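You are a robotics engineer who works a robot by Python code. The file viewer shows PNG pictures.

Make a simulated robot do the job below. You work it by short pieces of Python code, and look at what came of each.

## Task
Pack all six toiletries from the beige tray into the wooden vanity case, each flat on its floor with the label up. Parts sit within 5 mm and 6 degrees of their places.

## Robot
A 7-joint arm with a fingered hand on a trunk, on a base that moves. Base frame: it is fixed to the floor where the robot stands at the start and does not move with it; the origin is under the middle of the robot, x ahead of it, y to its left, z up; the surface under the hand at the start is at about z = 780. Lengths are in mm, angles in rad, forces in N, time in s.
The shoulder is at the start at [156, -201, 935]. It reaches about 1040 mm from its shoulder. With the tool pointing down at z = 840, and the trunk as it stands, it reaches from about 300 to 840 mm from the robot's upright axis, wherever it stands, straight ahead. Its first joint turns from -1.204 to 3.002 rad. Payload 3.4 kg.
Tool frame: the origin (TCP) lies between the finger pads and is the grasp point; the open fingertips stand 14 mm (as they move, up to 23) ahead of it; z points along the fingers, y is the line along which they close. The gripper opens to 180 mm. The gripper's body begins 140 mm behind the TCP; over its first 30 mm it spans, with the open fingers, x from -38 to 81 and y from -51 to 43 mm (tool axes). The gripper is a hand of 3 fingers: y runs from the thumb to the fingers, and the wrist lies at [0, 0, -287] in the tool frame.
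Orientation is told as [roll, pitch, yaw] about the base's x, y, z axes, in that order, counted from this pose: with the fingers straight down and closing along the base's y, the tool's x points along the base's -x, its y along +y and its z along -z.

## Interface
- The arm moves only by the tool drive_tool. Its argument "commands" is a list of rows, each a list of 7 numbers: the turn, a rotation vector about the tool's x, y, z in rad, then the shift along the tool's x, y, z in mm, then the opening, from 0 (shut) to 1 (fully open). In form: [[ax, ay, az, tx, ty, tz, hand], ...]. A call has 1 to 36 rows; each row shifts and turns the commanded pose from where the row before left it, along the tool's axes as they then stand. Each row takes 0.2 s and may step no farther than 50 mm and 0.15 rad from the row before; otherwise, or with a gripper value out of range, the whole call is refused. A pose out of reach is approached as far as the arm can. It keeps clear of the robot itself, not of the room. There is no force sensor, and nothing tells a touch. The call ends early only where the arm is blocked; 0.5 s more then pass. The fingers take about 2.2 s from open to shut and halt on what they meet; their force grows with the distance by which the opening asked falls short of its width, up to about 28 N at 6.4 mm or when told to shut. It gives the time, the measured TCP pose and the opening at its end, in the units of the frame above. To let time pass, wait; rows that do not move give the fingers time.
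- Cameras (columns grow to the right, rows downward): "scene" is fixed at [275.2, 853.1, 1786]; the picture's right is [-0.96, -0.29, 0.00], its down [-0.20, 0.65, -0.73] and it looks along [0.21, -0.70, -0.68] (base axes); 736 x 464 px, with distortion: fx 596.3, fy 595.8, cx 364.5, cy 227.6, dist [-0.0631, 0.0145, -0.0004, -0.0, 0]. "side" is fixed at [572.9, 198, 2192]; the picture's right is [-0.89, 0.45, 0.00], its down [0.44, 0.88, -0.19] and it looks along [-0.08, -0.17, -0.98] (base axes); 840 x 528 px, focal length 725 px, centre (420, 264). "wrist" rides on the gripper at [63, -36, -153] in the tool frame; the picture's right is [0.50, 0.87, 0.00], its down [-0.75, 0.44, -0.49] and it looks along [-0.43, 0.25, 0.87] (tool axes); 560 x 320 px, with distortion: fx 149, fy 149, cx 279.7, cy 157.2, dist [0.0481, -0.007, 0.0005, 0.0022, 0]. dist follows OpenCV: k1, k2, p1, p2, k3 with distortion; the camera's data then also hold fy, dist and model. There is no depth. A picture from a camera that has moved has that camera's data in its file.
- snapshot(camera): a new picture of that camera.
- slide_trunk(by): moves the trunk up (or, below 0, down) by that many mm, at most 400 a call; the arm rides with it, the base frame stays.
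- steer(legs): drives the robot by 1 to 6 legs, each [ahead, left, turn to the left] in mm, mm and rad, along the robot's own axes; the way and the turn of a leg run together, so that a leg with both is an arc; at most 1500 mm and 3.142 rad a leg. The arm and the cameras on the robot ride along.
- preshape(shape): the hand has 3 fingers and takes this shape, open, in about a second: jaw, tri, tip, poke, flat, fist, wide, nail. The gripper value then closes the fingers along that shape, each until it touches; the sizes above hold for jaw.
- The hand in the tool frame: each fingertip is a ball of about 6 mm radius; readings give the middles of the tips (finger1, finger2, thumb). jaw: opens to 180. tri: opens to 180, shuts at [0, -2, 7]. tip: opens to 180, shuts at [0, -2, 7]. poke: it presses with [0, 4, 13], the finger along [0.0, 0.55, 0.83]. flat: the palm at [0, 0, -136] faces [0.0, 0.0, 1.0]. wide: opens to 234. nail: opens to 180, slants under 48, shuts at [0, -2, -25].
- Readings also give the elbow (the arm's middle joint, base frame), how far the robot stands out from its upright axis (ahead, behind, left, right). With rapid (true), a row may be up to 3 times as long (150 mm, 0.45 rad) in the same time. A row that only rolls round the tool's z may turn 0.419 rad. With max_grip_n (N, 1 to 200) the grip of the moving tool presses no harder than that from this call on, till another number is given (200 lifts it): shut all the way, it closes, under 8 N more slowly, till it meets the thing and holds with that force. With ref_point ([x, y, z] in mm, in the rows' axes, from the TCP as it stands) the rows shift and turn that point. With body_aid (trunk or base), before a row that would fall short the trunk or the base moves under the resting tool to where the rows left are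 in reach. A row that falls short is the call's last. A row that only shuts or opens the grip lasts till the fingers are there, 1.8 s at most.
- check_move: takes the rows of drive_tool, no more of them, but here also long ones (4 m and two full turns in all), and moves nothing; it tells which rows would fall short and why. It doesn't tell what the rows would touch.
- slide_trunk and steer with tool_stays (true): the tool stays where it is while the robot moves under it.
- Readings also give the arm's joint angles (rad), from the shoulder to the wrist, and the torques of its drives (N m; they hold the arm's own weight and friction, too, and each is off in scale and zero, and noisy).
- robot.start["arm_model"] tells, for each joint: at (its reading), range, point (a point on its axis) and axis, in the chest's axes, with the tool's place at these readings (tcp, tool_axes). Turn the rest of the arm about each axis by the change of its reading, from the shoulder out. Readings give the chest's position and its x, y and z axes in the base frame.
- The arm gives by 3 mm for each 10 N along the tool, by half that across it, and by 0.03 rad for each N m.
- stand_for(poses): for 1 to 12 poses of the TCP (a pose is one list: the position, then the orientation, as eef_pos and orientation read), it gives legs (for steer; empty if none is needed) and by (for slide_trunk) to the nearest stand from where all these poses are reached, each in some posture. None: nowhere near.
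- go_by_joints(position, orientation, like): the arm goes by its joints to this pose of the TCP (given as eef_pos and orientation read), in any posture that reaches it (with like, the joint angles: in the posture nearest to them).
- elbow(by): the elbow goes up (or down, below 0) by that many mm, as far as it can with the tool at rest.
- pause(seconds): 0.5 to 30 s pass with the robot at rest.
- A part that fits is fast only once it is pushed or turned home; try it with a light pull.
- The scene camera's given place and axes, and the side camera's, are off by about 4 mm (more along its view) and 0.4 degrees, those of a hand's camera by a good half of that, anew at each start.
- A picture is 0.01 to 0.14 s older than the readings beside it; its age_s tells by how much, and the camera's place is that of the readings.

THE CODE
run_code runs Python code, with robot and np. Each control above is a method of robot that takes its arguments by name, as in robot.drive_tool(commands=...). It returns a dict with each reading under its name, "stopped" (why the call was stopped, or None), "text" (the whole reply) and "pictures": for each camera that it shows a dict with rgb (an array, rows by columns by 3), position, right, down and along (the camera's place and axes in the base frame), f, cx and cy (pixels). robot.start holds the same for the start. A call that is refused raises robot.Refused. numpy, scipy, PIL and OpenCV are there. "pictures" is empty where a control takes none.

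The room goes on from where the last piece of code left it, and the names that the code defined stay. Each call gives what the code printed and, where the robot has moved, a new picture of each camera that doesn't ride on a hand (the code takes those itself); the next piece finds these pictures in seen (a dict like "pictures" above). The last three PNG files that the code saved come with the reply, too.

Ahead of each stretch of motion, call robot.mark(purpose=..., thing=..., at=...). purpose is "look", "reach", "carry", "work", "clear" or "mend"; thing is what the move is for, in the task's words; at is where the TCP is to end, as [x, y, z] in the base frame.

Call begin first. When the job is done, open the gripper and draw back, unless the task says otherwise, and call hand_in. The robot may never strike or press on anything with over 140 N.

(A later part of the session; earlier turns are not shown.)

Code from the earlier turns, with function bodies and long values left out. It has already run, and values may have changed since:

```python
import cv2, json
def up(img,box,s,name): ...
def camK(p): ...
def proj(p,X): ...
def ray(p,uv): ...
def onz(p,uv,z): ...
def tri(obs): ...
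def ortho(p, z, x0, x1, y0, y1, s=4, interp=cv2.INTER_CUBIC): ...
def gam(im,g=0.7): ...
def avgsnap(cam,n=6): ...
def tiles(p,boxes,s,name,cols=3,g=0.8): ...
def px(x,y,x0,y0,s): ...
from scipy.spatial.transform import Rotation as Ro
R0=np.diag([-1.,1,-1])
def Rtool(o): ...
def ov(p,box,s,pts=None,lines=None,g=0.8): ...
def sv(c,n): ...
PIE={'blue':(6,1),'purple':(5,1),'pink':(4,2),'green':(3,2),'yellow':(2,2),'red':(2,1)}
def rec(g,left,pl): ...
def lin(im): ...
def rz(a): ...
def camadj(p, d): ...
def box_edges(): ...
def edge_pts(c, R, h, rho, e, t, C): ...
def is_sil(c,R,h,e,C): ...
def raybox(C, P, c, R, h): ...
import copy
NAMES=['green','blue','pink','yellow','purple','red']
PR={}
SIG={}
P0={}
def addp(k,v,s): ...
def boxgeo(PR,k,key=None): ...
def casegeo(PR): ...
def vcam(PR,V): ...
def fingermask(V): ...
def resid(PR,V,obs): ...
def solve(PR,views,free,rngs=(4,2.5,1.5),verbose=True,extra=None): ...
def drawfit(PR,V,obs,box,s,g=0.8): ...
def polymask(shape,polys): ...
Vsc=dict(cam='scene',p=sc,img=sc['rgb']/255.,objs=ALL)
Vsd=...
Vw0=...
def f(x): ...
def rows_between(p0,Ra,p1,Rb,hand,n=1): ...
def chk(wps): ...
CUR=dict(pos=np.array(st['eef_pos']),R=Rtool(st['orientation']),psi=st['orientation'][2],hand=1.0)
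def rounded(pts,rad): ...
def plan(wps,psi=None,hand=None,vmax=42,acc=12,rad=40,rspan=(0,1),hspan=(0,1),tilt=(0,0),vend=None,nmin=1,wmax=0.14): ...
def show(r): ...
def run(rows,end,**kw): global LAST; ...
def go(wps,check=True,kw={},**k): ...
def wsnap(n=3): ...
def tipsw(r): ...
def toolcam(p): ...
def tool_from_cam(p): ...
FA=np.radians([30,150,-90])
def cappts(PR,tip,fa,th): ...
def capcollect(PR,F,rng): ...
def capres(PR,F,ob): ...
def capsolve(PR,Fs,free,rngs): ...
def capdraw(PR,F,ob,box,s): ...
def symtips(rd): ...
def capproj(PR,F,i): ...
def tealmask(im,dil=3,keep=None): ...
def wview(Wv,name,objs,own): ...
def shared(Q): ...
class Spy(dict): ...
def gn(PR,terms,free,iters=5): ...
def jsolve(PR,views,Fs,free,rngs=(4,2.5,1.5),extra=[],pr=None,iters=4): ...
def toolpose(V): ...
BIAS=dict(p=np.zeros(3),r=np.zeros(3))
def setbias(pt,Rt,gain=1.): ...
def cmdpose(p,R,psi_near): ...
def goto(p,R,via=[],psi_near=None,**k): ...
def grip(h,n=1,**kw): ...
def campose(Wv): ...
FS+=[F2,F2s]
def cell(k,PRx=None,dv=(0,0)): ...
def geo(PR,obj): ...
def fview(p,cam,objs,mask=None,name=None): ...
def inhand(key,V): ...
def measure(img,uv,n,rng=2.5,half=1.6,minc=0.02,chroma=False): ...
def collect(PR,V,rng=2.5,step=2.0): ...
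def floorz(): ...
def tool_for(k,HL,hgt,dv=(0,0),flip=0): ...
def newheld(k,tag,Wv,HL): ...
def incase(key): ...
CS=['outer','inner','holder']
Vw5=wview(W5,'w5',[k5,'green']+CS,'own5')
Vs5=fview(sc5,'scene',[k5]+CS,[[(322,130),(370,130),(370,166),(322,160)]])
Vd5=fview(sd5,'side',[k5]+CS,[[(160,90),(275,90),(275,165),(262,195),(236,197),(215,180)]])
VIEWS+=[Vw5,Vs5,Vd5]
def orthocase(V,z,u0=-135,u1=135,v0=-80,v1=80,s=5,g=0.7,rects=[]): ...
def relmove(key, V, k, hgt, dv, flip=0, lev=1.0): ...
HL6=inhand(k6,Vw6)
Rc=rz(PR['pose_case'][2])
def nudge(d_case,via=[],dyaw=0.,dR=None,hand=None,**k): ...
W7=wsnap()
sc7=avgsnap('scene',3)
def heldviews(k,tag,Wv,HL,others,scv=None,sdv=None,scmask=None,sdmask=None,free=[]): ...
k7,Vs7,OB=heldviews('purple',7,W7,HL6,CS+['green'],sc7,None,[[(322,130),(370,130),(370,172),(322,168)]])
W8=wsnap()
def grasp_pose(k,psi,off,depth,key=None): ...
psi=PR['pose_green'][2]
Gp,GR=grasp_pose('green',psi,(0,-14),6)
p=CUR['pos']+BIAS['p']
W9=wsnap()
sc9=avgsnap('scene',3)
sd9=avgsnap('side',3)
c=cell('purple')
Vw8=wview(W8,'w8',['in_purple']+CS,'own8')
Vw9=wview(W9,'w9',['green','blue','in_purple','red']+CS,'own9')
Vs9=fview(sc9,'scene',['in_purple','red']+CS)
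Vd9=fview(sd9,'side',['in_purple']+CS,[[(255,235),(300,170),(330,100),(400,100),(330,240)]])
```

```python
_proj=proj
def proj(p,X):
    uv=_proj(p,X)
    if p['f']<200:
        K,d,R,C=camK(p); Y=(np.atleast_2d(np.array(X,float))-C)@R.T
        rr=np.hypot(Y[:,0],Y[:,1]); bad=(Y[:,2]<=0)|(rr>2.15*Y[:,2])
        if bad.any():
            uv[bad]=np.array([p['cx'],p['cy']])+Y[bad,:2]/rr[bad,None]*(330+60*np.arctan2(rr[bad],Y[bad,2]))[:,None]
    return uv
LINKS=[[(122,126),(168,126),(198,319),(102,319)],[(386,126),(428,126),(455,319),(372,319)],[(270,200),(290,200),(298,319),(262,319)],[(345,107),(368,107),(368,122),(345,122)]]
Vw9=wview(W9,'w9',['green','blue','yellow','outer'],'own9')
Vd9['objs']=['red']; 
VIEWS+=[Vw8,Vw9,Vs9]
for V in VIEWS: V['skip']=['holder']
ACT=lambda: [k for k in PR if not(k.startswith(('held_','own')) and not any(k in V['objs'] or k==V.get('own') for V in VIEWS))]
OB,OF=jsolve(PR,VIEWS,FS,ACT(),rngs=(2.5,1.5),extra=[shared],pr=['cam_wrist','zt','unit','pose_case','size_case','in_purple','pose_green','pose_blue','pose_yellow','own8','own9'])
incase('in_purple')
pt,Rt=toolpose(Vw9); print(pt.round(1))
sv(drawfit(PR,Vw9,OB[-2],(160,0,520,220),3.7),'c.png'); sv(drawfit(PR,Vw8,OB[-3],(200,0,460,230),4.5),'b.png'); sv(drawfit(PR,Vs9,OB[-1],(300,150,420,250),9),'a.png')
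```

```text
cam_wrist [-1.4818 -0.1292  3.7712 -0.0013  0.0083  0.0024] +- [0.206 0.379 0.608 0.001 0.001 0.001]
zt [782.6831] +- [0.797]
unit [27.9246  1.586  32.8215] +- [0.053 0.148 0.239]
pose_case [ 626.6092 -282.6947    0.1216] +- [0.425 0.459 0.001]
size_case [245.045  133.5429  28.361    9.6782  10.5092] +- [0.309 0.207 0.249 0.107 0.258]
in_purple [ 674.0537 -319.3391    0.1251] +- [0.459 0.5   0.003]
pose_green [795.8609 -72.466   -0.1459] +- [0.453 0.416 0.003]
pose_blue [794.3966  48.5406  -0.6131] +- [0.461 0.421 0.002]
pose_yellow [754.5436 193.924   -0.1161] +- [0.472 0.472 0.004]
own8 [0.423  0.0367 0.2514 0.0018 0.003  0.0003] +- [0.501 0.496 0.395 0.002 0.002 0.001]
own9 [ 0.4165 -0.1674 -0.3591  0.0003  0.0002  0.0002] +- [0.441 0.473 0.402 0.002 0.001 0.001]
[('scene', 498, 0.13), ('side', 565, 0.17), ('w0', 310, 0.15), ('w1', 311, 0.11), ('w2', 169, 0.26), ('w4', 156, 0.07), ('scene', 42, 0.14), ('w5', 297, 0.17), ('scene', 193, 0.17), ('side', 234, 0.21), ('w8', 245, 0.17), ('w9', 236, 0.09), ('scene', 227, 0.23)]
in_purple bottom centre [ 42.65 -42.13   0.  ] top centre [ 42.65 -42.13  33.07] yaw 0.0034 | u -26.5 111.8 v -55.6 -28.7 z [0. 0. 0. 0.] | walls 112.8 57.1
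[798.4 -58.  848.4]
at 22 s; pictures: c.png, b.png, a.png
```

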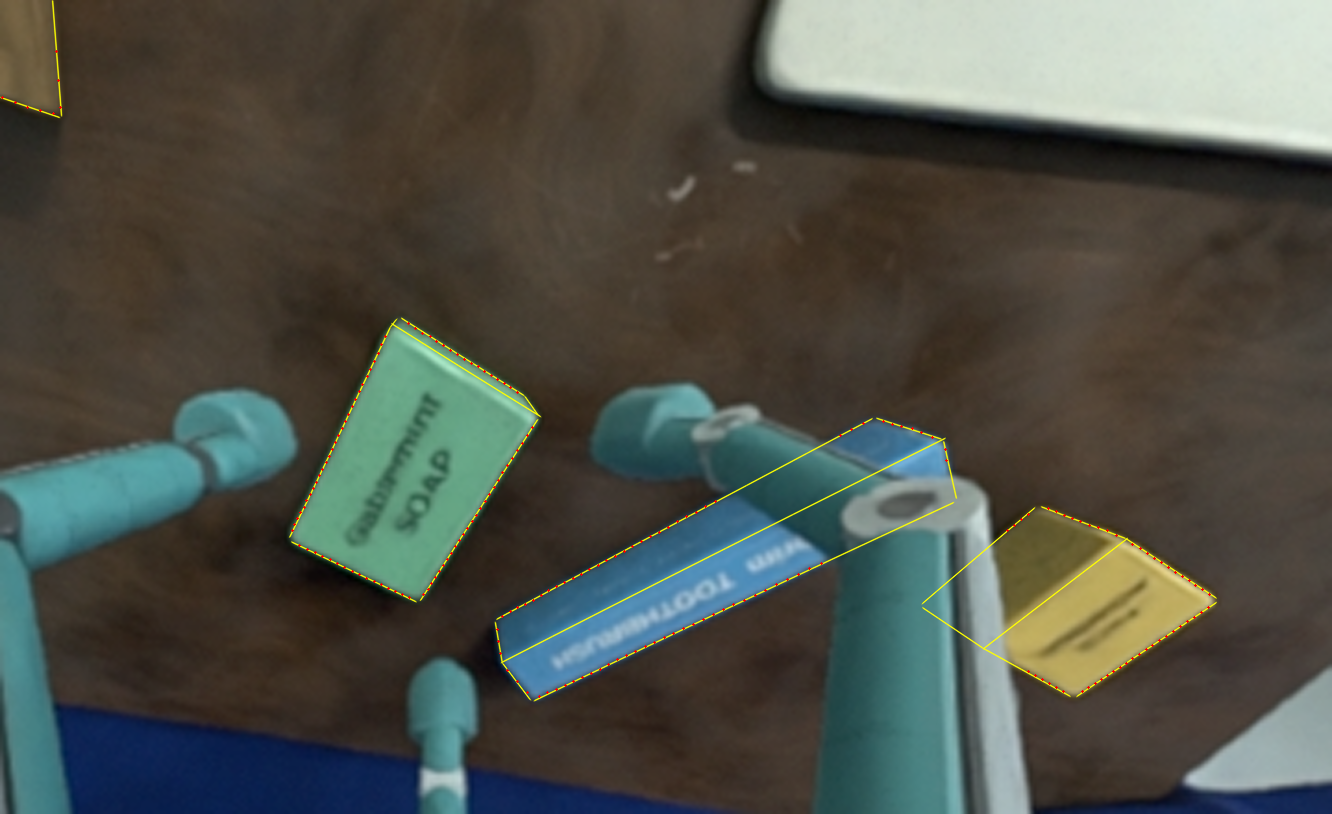

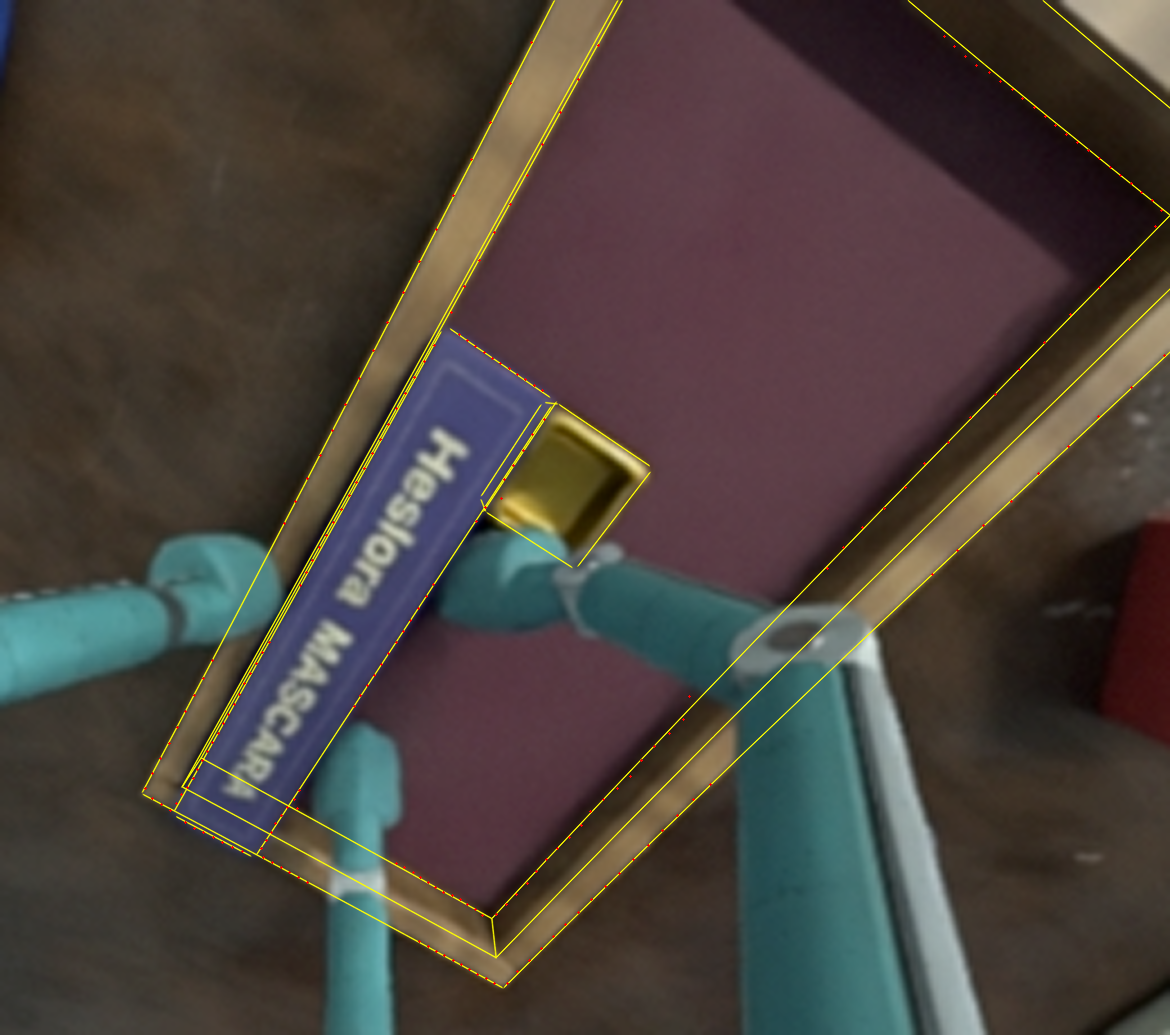

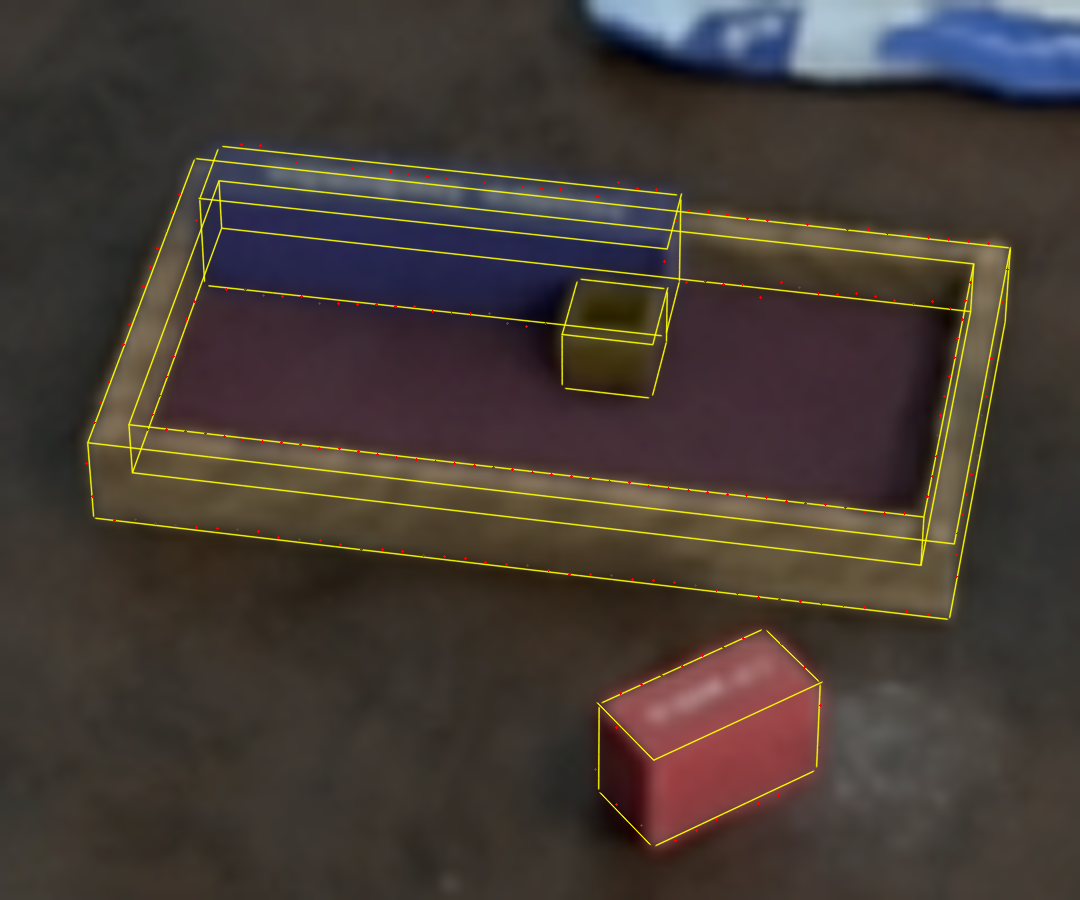

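```python
def shared(Q):
    u,g,h=Q['unit']
    return np.concatenate([(Q['size_'+k]-[PIE[k][0]*u-g,PIE[k][1]*u-g,h])/[.06,.06,.1] for k in NAMES])
def locate(tag,objs,k,occ=None):
    Wv=wsnap(); V=wview(Wv,f'w{tag}',objs,f'own{tag}'); V['skip']=['holder']
    OB,_=jsolve(PR,[V],[],[f'own{tag}'],rngs=(3,2,1.5))
    pt,Rt=toolpose(V); c,R,h=boxgeo(PR,k); pl=(c+[0,0,h[2]]-pt)@Rt
    print('hand',pt.round(1),Ro.from_matrix(Rt@R0.T).as_euler('xyz').round(4),k,'top centre in tool',pl.round(2))
    return V,OB[0],pl
setbias(*toolpose(Vw9))
Gp,GR=grasp_pose('green',PR['pose_green'][2],(0,-14.5),6); print(Gp)
r=goto(Gp,GR,via=[Gp+[0,0,16]],vmax=12,acc=6,vend=4,rad=8)
Vw10,ob,pl=locate(10,['green','blue','yellow','outer'],'green')
sv(drawfit(PR,Vw10,ob,(180,40,400,220),5),'b.png')
if abs(pl[0])<1.5 and abs(pl[1]+14.5)<2.5 and abs(pl[2]-1)<1.5:
    r=grip(0.345,max_grip_n=12)
    W11=wsnap(); up(gam(W11['rgb'],.8),(180,40,400,220),5,'c.png')
```

```text
bias [-2.05  0.32  1.43] [ 0.0037  0.0052 -0.0003]
[797.96916142 -58.12003097 816.36975534]
5 rows
t 23.0 stopped None pos [799.2, -57.6, 816.5] ori [-0.002, -0.004, -0.147] gap 98.5 tips [[48.0, 28.1, 7.3], [-48.8, 28.1, 7.1], [-0.1, -56.1, 7.5]]
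  err [-0.8  0.8  1.6] [ 0.0011  0.0015 -0.0014] q [2.391, 0.271, -1.815, 0.862, -1.232, 1.672, 2.286] elbow [512.8, -271.9, 1061.8] chest [142.7, -2.7, 946.0] base [-0.8, 0.0, -0.001]
own10 [ 0.4823  0.2271 -1.0527 -0.0001  0.0005  0.0013] +- [0.143 0.291 0.132 0.001 0.001 0.   ]
[('w10', 282, 0.11)]
hand [797.4 -57.3 816.8] [-0.0015 -0.0051 -0.1466] green top centre in tool [ -0.69 -15.27   1.45]
t 24.4 stopped None pos [799.2, -57.6, 816.3] ori [-0.002, -0.004, -0.147] gap 65.2 tips [[27.0, 19.9, 6.4], [-26.6, 18.9, 6.4], [0.3, -42.2, 7.4]]
  err [-0.8  0.8  1.4] [ 0.0011  0.0015 -0.0014] q [2.389, 0.272, -1.815, 0.864, -1.232, 1.672, 2.286] elbow [512.8, -271.9, 1061.8] chest [142.7, -2.7, 946.0] base [-0.8, 0.0, -0.001]
at 24 s; pictures: scene, side, b.png, c.png
```

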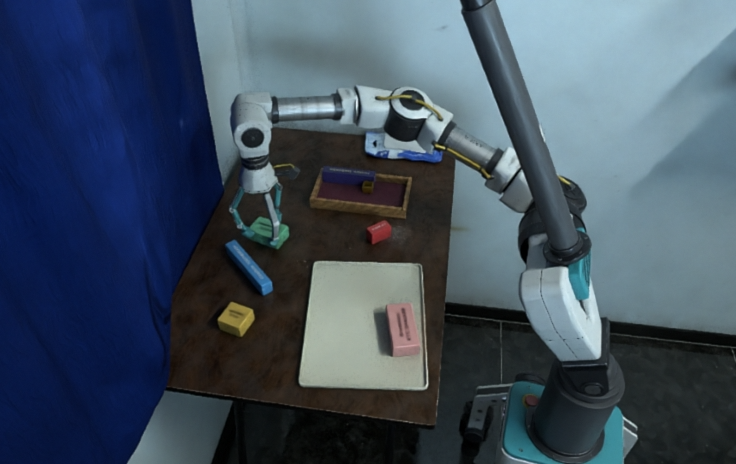

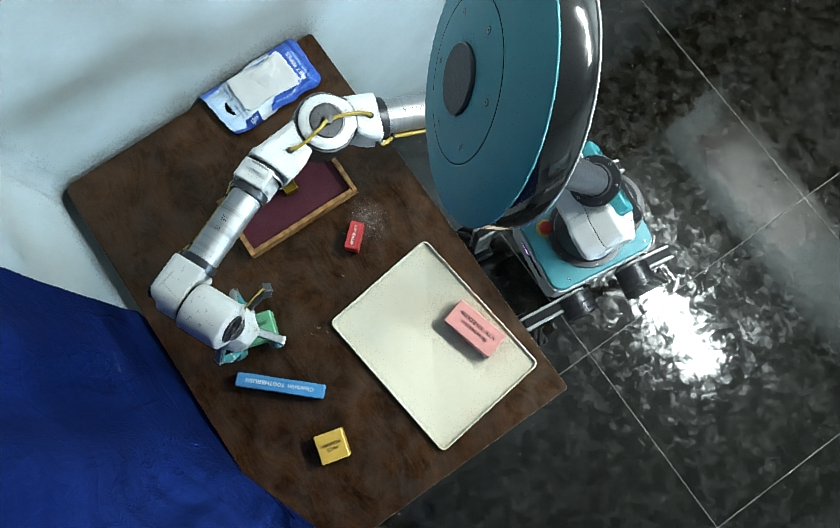

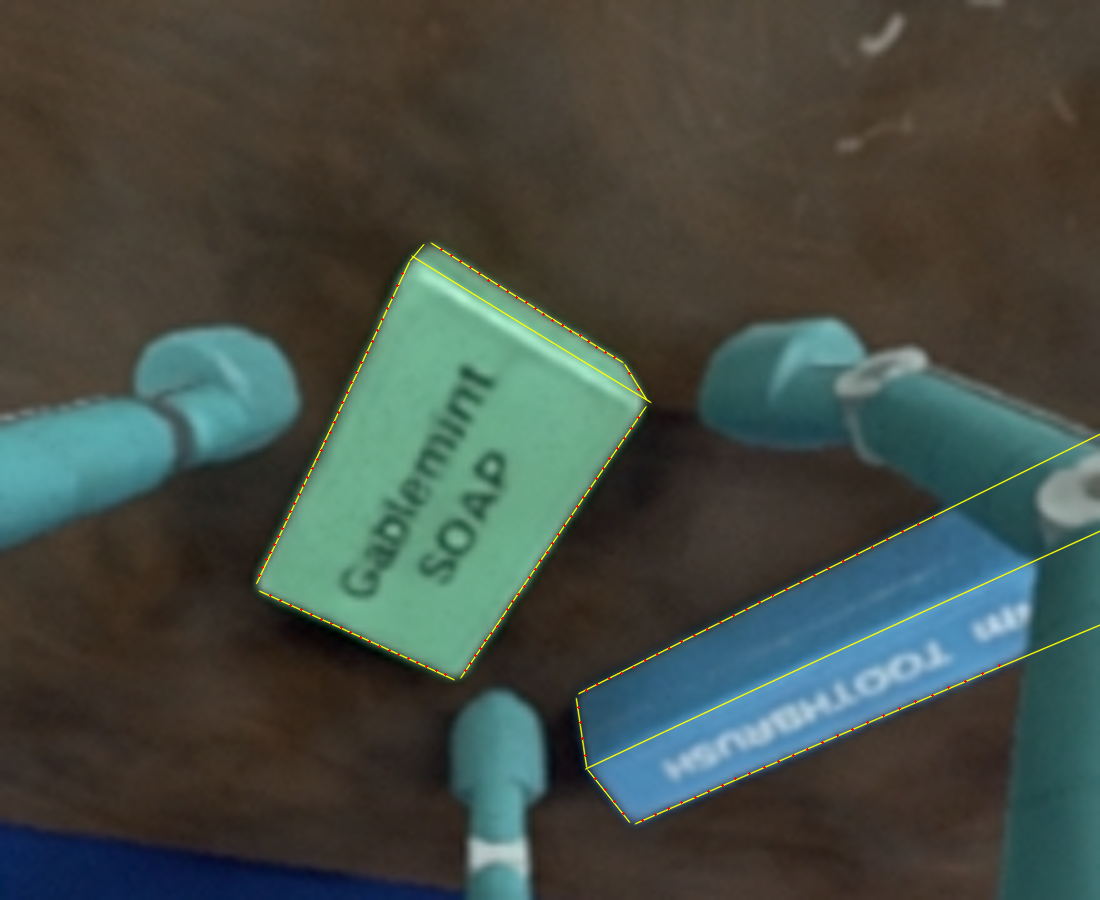

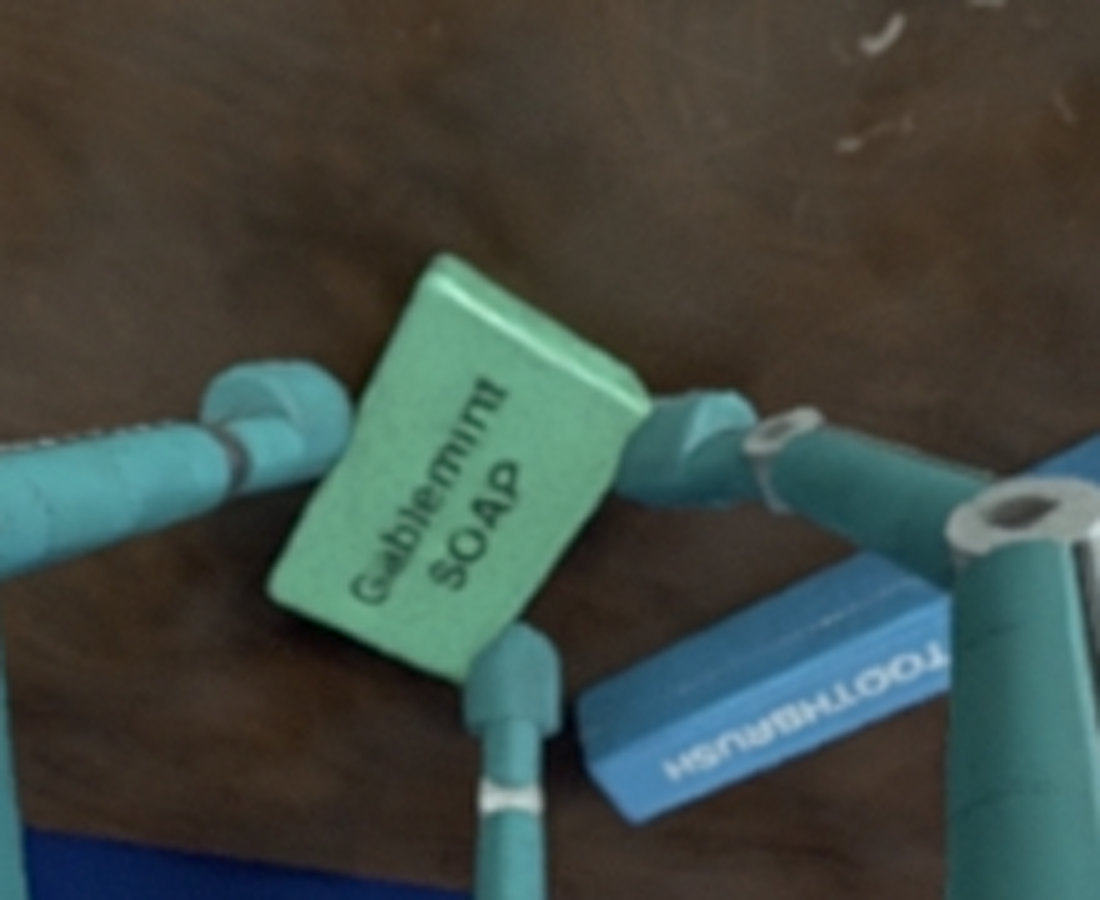

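```python
addp('size_case',PR['size_case'],[2,2,2,2,2]); P0['size_case'][3]=10; SIG['size_case'][3]=0.1
HLg=(np.array([-0.5,-12.8,1.0]),Rtool([0,0,0]).T)
pT,RT=tool_for('green',HLg,42,dv=(-0.3,0)); print(pT)
robot.mark(purpose='carry',thing='soap',at=[float(pT[0]),float(pT[1]),float(pT[2]-42)])
setbias(*toolpose(Vw10)); p=CUR['pos']+BIAS['p']; BIAS['p']=np.array([-3.,0.4,1.4]);BIAS['r']=np.array([0,0.002,0.001]); p=CUR['pos']+BIAS['p']
r=goto(pT,RT,via=[p+[0,0,68],pT+[8,8,30]],rad=[40,28],rspan=(0.12,0.85),vmax=36,acc=7,vend=5)
W12=wsnap(); campose(W12); sc12=avgsnap('scene',3); sd12=avgsnap('side',3)
up(gam(W12['rgb'],.8),(140,20,420,260),4.5,'c.png'); up(gam(sc12['rgb'],.8),(300,130,430,230),9,'a.png'); up(gam(sd12['rgb'],.8),(210,110,380,265),7,'b.png')
```

```text
[ 558.35455378 -306.27491617  868.87896314]
bias [-2.62  1.19  1.85] [ 0.0014  0.0003 -0.001 ]
18 rows
t 28.7 stopped None pos [560.0, -307.2, 867.8] ori [0.004, 0.0, 0.112] gap 65.6 tips [[27.4, 17.1, 6.4], [-26.9, 17.9, 6.0], [-0.4, -43.8, 7.1]]
  err [-1.4 -0.5  0.3] [ 0.004   0.0025 -0.0086] q [2.667, 1.141, -1.754, 1.78, -1.239, 1.885, 2.126] elbow [310.8, -537.6, 1039.6] chest [143.7, -5.2, 942.3] base [-0.8, 0.0, -0.001]
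cam-derived [ 558.9 -307.6  866.9] [0.0032 0.0015 0.1142] minus cmd [-2.5 -0.9 -0.6] [ 0.0031  0.0039 -0.0065]
at 29 s; pictures: scene, side, c.png, a.png, b.png
```

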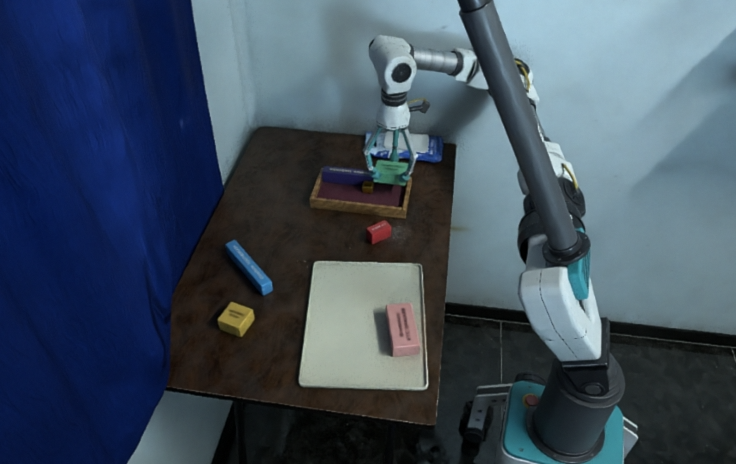

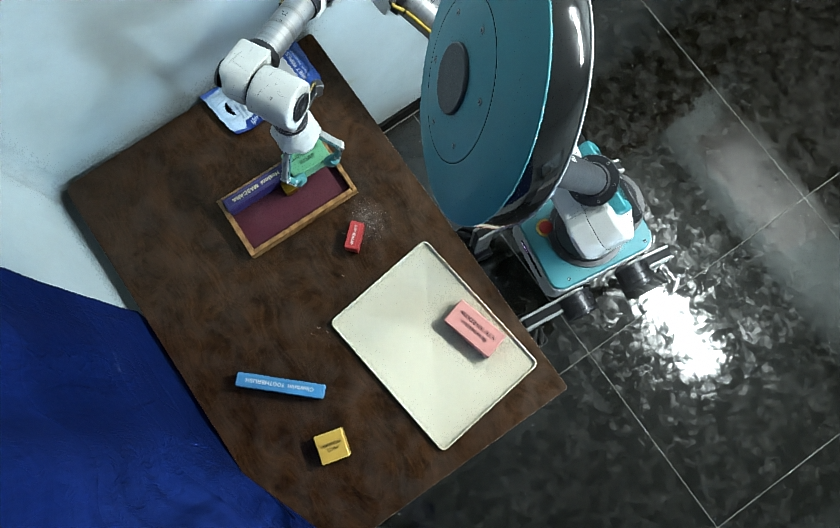

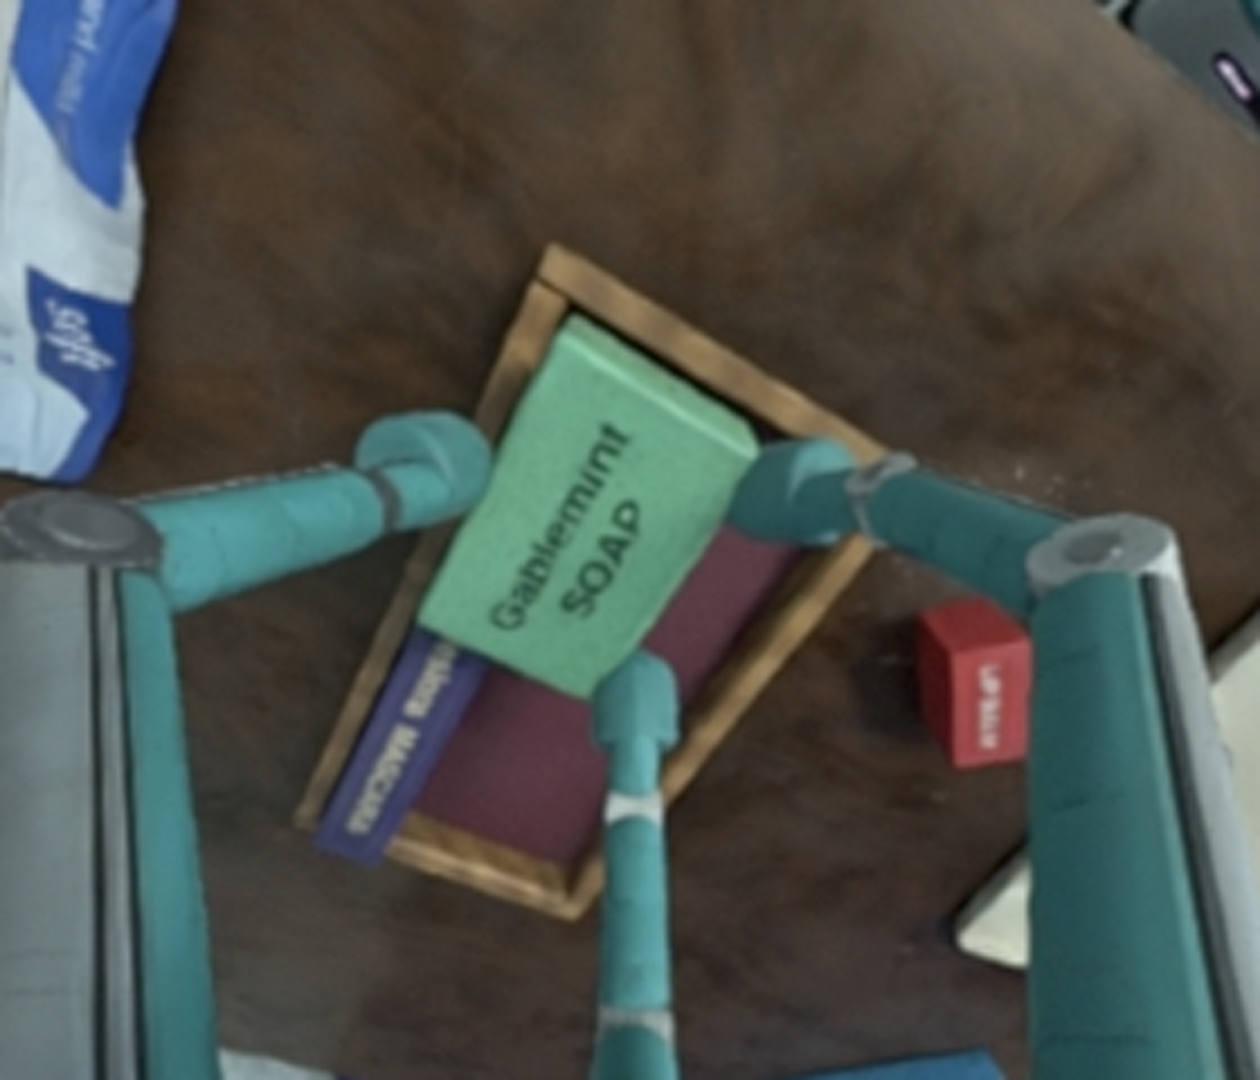

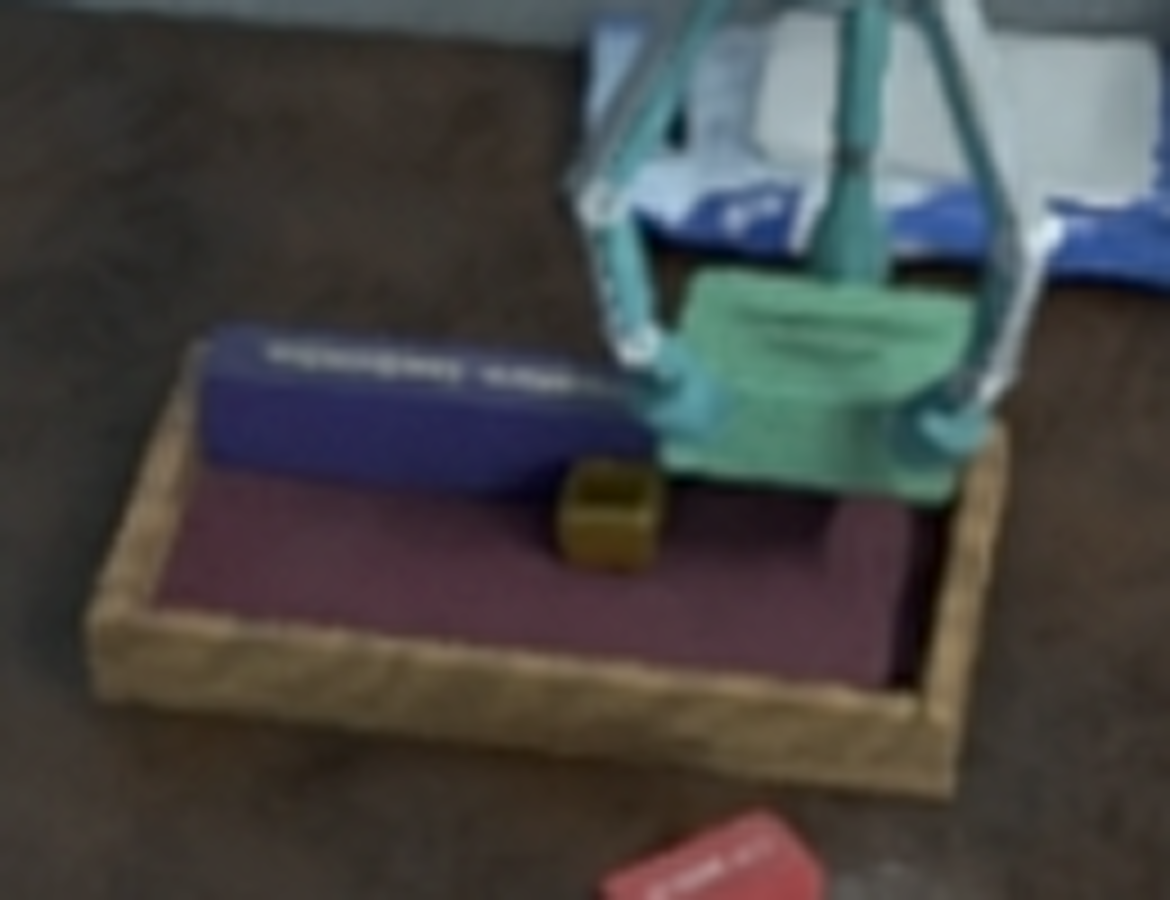

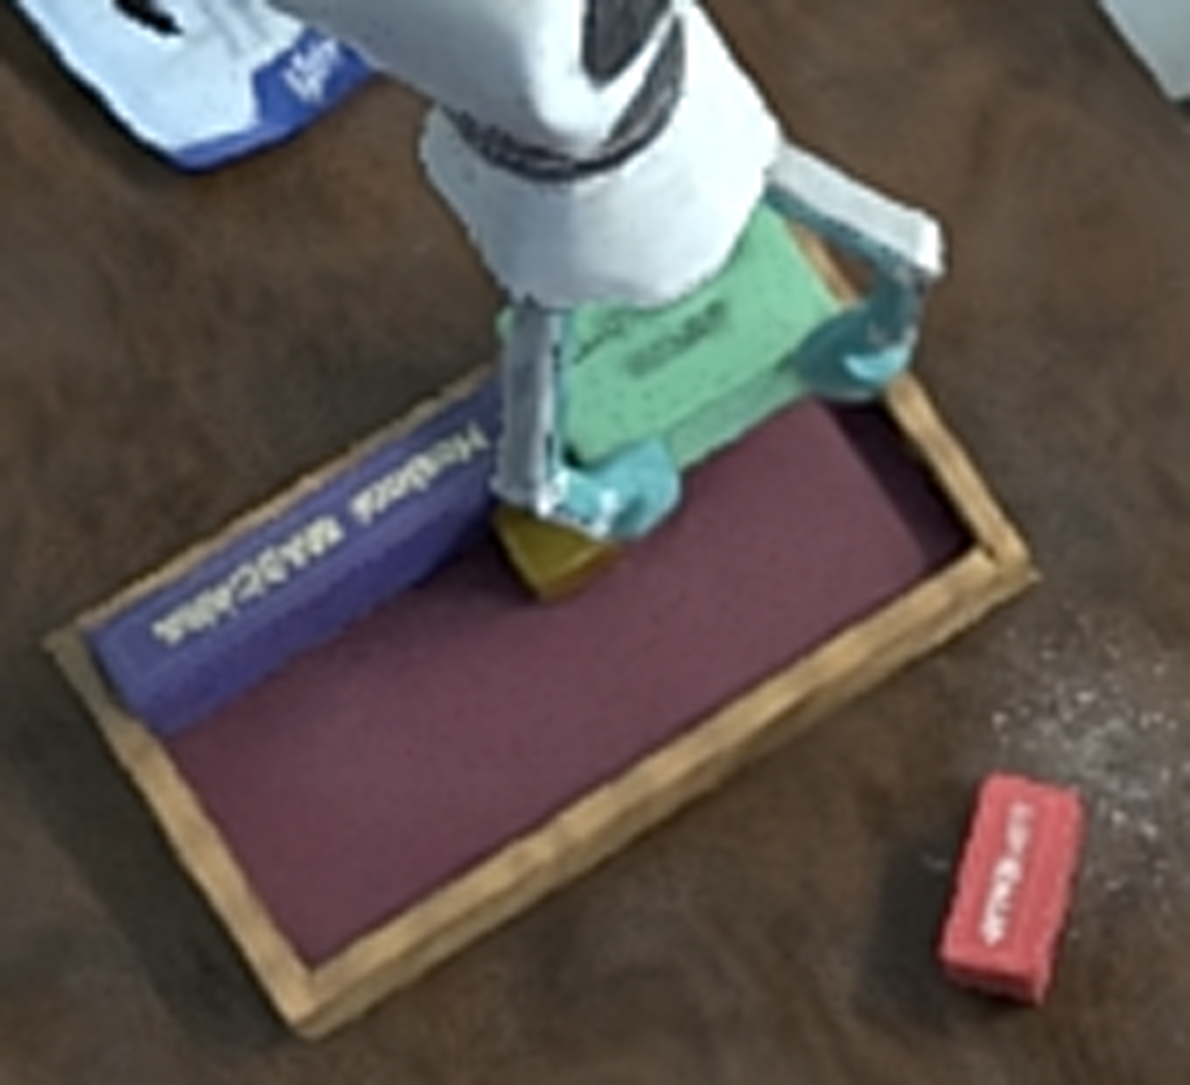

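```python
def handmask(p,cam,Wv,rd,pad=3):
    # silhouette of the hand (body, links) in a fixed camera, from the readings
    pt,Rt=tool_from_cam(Wv); q=camadj(p,PR['cam_'+cam]); m=np.zeros(p['rgb'].shape[:2],np.uint8)
    def capsule(a,b,ra,rb):
        P=[]
        for c,r in((a,ra),(b,rb)):
            X=pt+Rt@np.array(c,float); uv=proj(q,X)[0]; rr=r*q['f']/((X-q['position'])@q['along'])+pad
            P+= [uv+rr*np.array([np.cos(t),np.sin(t)]) for t in np.linspace(0,6.283,20)]
        cv2.fillConvexPoly(m,cv2.convexHull(np.round(P).astype(np.int32)),1)
    capsule([0,0,-160],[0,0,-300],46,50); capsule([40,-25,-190],[70,-40,-165],15,22)
    for T,fa in zip(np.array(rd['fingertips']),FA):
        er=np.array([np.cos(fa),np.sin(fa),0]); r=np.hypot(*T[:2]); kn=er*(58+0.27*r)+[0,0,-62]
        capsule(er*30+[0,0,-140],kn,9,9); capsule(kn,T+er*14+[0,0,-22],8,7); capsule(T+er*14+[0,0,-14],T+er*3,11,7)
    return m>0
def heldviews(k,tag,Wv,HL,others,scv=None,sdv=None,free=[],rngs=(3,2,1.5),tight=None):
    key=newheld(k,tag,Wv,HL)
    if tight: SIG[key][3:5]=tight
    Vs=[wview(Wv,f'w{tag}',[key]+others,f'own{tag}')]
    for v,cam in((scv,'scene'),(sdv,'side')):
        if v is not None: Vs.append(dict(cam=cam,name=cam,p=v,img=v['rgb']/255.,objs=[key]+others,mask=handmask(v,cam,Wv,Wv['rd'],1.5)))
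    for V in Vs: V['skip']=['holder']
    OB,_=jsolve(PR,Vs,[],[key,f'own{tag}']+free,rngs=rngs)
    return key,Vs,OB
OB,OF=jsolve(PR,VIEWS,FS,ACT(),rngs=(1.5,),extra=[shared],pr=['unit','pose_case','size_case','in_purple'])
PRk=copy.deepcopy(PR)
k12,Vs12,OB=heldviews('green',12,W12,HLg,CS+['in_purple','red'],sc12,sd12,free=['pose_case','in_purple'])
HL12=inhand(k12,Vs12[0]); incase(k12); incase('in_purple')
sv(drawfit(PR,Vs12[0],OB[0],(190,50,400,240),6),'c.png'); sv(drawfit(PR,Vs12[1],OB[1],(300,145,420,230),9),'a.png'); sv(drawfit(PR,Vs12[2],OB[2],(210,125,370,265),7),'b.png')
```

```text
unit [27.9158  1.5084 32.9033] +- [0.046 0.118 0.228]
pose_case [ 626.6695 -282.7252    0.1217] +- [0.425 0.456 0.001]
size_case [245.1858 133.7293  28.3029   9.9053  10.7689] +- [0.293 0.187 0.237 0.071 0.246]
in_purple [ 673.9752 -319.4069    0.1247] +- [0.459 0.497 0.003]
[('scene', 499, 0.13), ('side', 566, 0.18), ('w0', 310, 0.16), ('w1', 311, 0.12), ('w2', 169, 0.31), ('w4', 156, 0.08), ('scene', 42, 0.14), ('w5', 295, 0.16), ('scene', 193, 0.18), ('side', 237, 0.22), ('w8', 246, 0.16), ('w9', 238, 0.09), ('scene', 227, 0.23)]
held_green#12 [ 560.2958 -319.6671  865.5101    0.0037   -0.0023    0.111 ] +- [0.235 0.21  0.232 0.01  0.009 0.004]
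own12 [ 1.2744  0.4077 -0.8076  0.0006  0.0017  0.0003] +- [0.365 0.378 0.199 0.001 0.001 0.001]
pose_case [ 627.3115 -283.0384    0.1247] +- [0.091 0.121 0.001]
in_purple [ 674.6304 -319.5989    0.128 ] +- [0.286 0.166 0.004]
[('w12', 322, 0.16), ('scene', 212, 0.18), ('side', 279, 0.25)]
top centre in tool [ -0.94 -13.49   2.22] world roll,pitch,yaw [ 0.0037 -0.0023  0.111 ]
held_green#12 bottom centre [-70.97 -27.89  39.32] top centre [-71.05 -28.01  72.16] yaw -0.0137 | u -112.5 -29.5 v -55.6 -0.2 z [39.1 39.3 39.3 39.5] | walls 112.7 57.0
in_purple bottom centre [ 42.4  -42.16   0.  ] top centre [ 42.4  -42.16  33.04] yaw 0.0033 | u -26.7 111.5 v -55.6 -28.7 z [0. 0. 0. 0.] | walls 112.7 57.0
at 29 s; pictures: c.png, a.png, b.png
```

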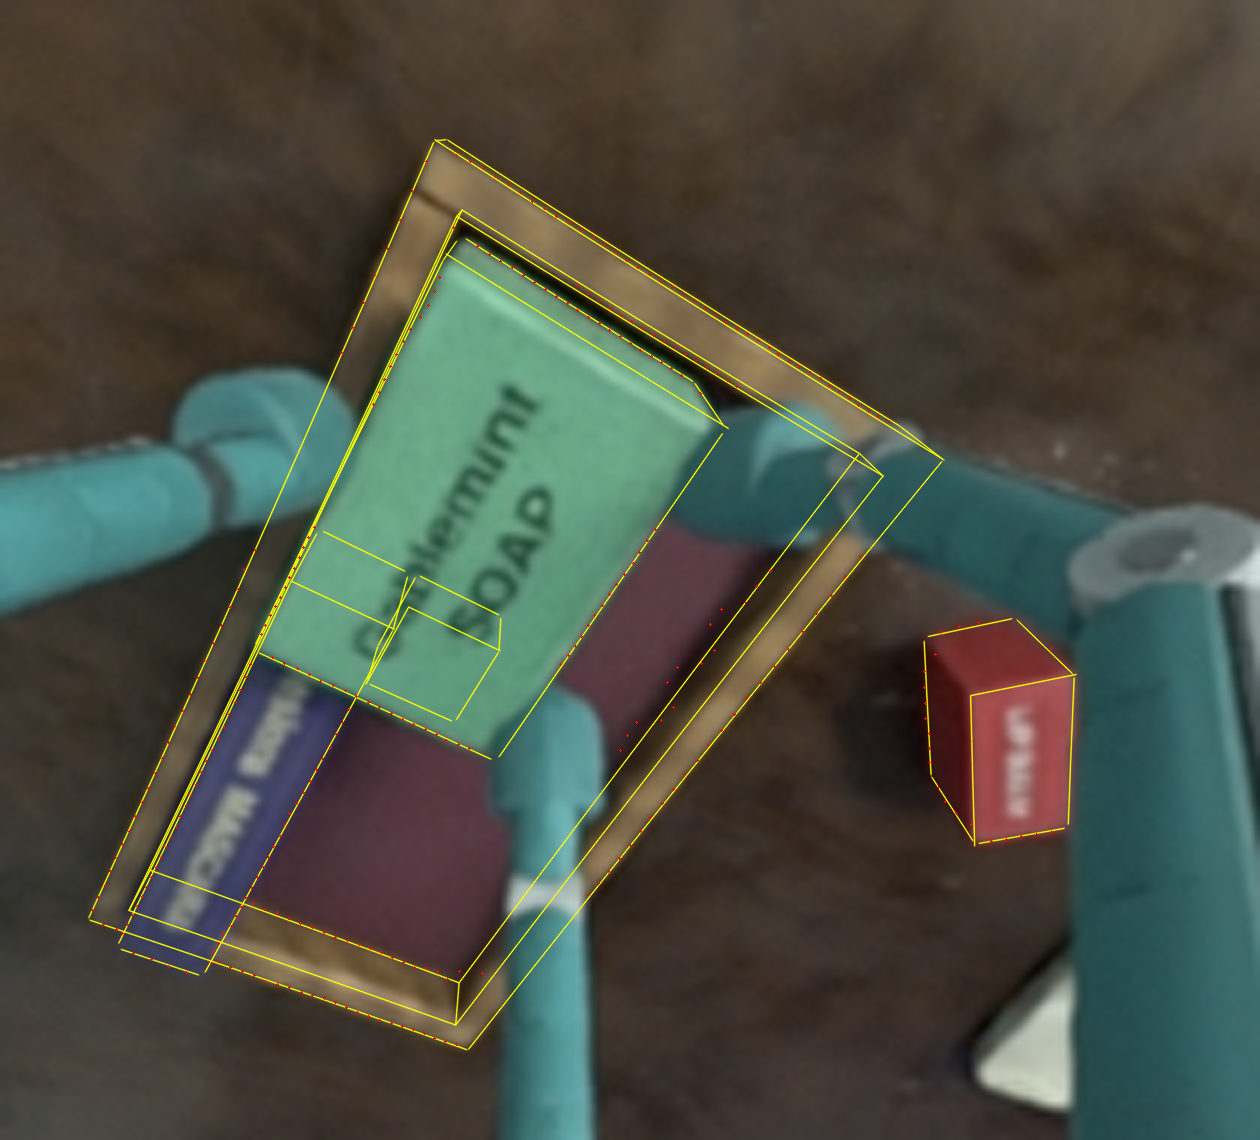

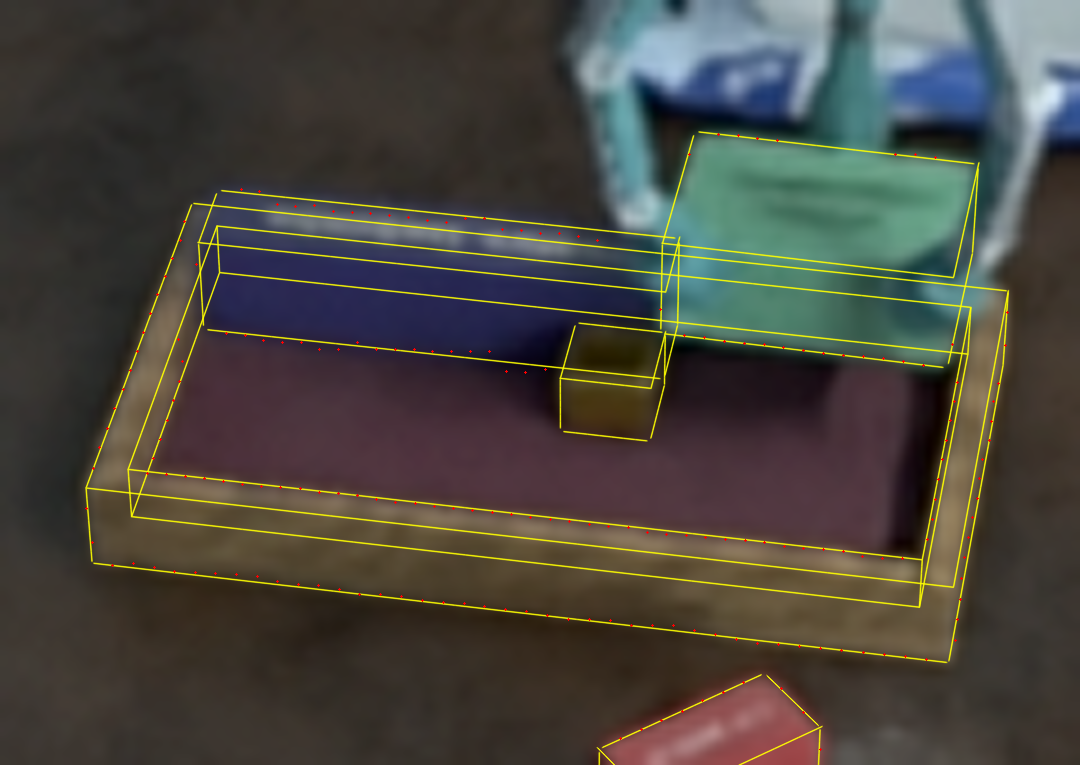

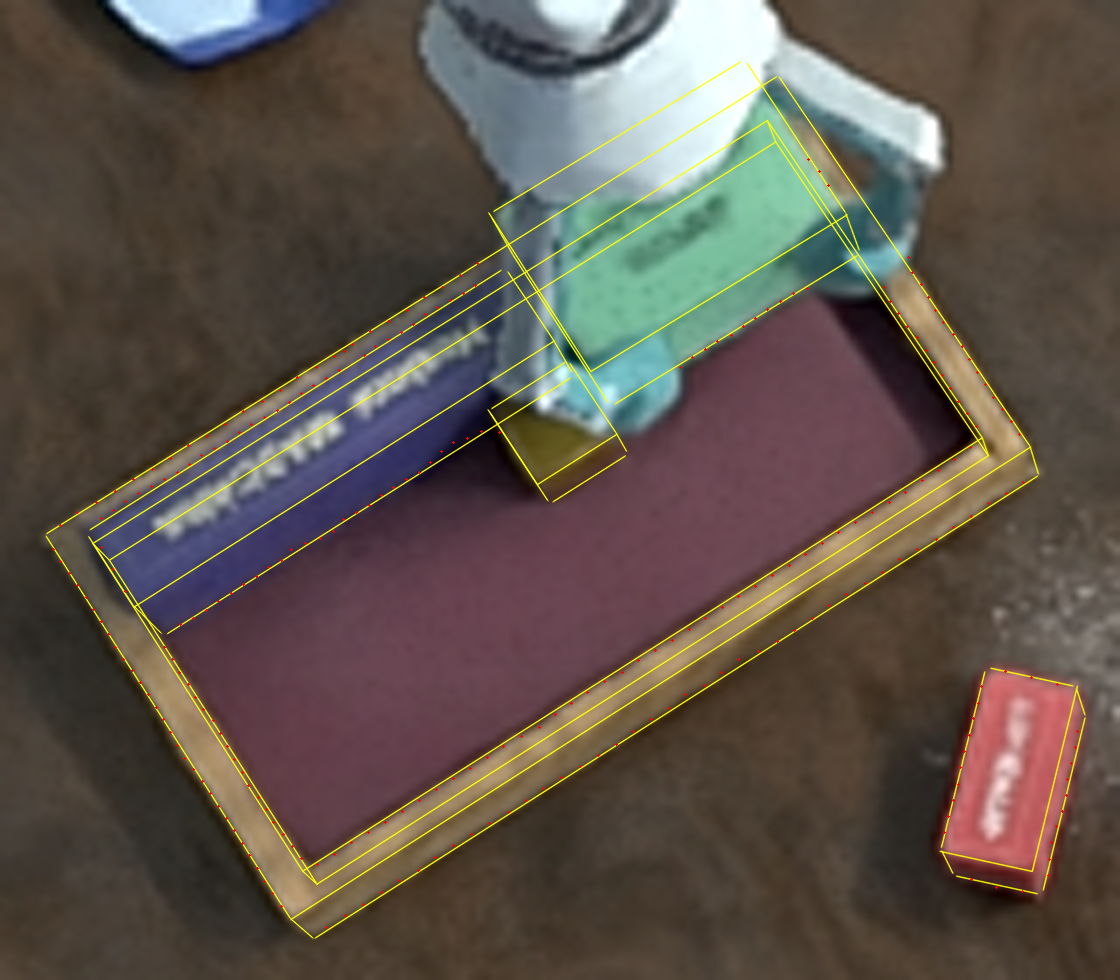

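```python
class Alias:
    def __init__(s,d,m): s.d=d;s.m=m
    def __getitem__(s,k): return s.d[s.m.get(k,k)]
_resid,_collect,_drawfit=resid,collect,drawfit
def resid(PR,V,obs): return _resid(Alias(PR,V.get('alias',{})),V,obs)
def collect(PR,V,rng=2.5): return _collect(Alias(PR,V.get('alias',{})),V,rng)
def drawfit(PR,V,*a,**k): return _drawfit(Alias(PR,V.get('alias',{})),V,*a,**k)
addp('pose_case0',[626.3,-282.3,0.121],[50,50,1])
for V in(Vsc,Vsd,Vw0,Vw5,Vs5,Vd5): V['alias']={'pose_case':'pose_case0'}
SIG['size_case'][3]=1
VIEWS+=Vs12+[Vw10]
OB,OF=jsolve(PR,VIEWS,FS,ACT(),rngs=(2,1.5),extra=[shared],pr=['cam_wrist','zt','unit','rho','bias_wrist','pose_case0','pose_case','size_case','in_purple',k12,'own12','own8'])
HL12=inhand(k12,Vs12[0]); incase(k12); incase('in_purple')
L,W,H,t,fl=PR['size_case']; zt=PR['zt'][0]
sv(np.vstack([orthocase(V,zt+H,g=1,s=4.5,v0=-75,v1=75,rects=[(-L/2,L/2,-W/2,W/2),(-L/2+t,L/2-t,-W/2+t,W/2-t)]) for V in(Vs12[0],Vw8)]),'a.png')
```

```text
cam_wrist [-1.659  -0.1112  3.9517 -0.0009  0.0093  0.0022] +- [0.187 0.362 0.593 0.001 0.001 0.001]
zt [782.2614] +- [0.75]
unit [27.8943  1.4963 32.9661] +- [0.041 0.103 0.19 ]
rho [1.3497] +- [0.207]
bias_wrist [-0.1433] +- [0.046]
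pose_case0 [ 626.6902 -282.8272    0.121 ] +- [0.365 0.392 0.001]
pose_case [ 627.333  -283.1588    0.1244] +- [0.363 0.393 0.001]
size_case [245.0244 133.5767  28.3476   9.5881  10.361 ] +- [0.274 0.182 0.205 0.093 0.213]
in_purple [ 674.7247 -319.7398    0.1275] +- [0.399 0.421 0.002]
held_green#12 [ 560.3478 -319.8883  865.3587    0.0081    0.0011    0.1115] +- [0.429 0.432 0.76  0.01  0.009 0.004]
own12 [ 1.1452  0.2236 -0.6983  0.0007  0.0015  0.0006] +- [0.465 0.473 0.358 0.001 0.001 0.001]
own8 [-0.2652  0.136   0.7585  0.0015  0.0031 -0.0016] +- [0.447 0.448 0.347 0.001 0.001 0.001]
[('scene', 497, 0.14), ('side', 565, 0.17), ('w0', 310, 0.14), ('w1', 309, 0.11), ('w2', 169, 0.28), ('w4', 154, 0.08), ('scene', 42, 0.12), ('w5', 297, 0.2), ('scene', 193, 0.15), ('side', 237, 0.2), ('w8', 245, 0.19), ('w9', 238, 0.09), ('scene', 228, 0.17), ('w12', 325, 0.14), ('scene', 212, 0.16), ('side', 278, 0.24), ('w10', 282, 0.11)]
top centre in tool [ -1.01 -13.52   2.17] world roll,pitch,yaw [0.0081 0.0011 0.1115]
held_green#12 bottom centre [-71.06 -27.87  39.82] top centre [-71.02 -28.14  72.74] yaw -0.0128 | u -112.5 -29.6 v -55.5 -0.2 z [39.6 40.1 39.6 40. ] | walls 112.9 57.2
in_purple bottom centre [ 42.49 -42.18   0.  ] top centre [ 42.49 -42.18  33.14] yaw 0.0032 | u -26.6 111.6 v -55.6 -28.7 z [0. 0. 0. 0.] | walls 112.9 57.2
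at 29 s; pictures: a.png
```

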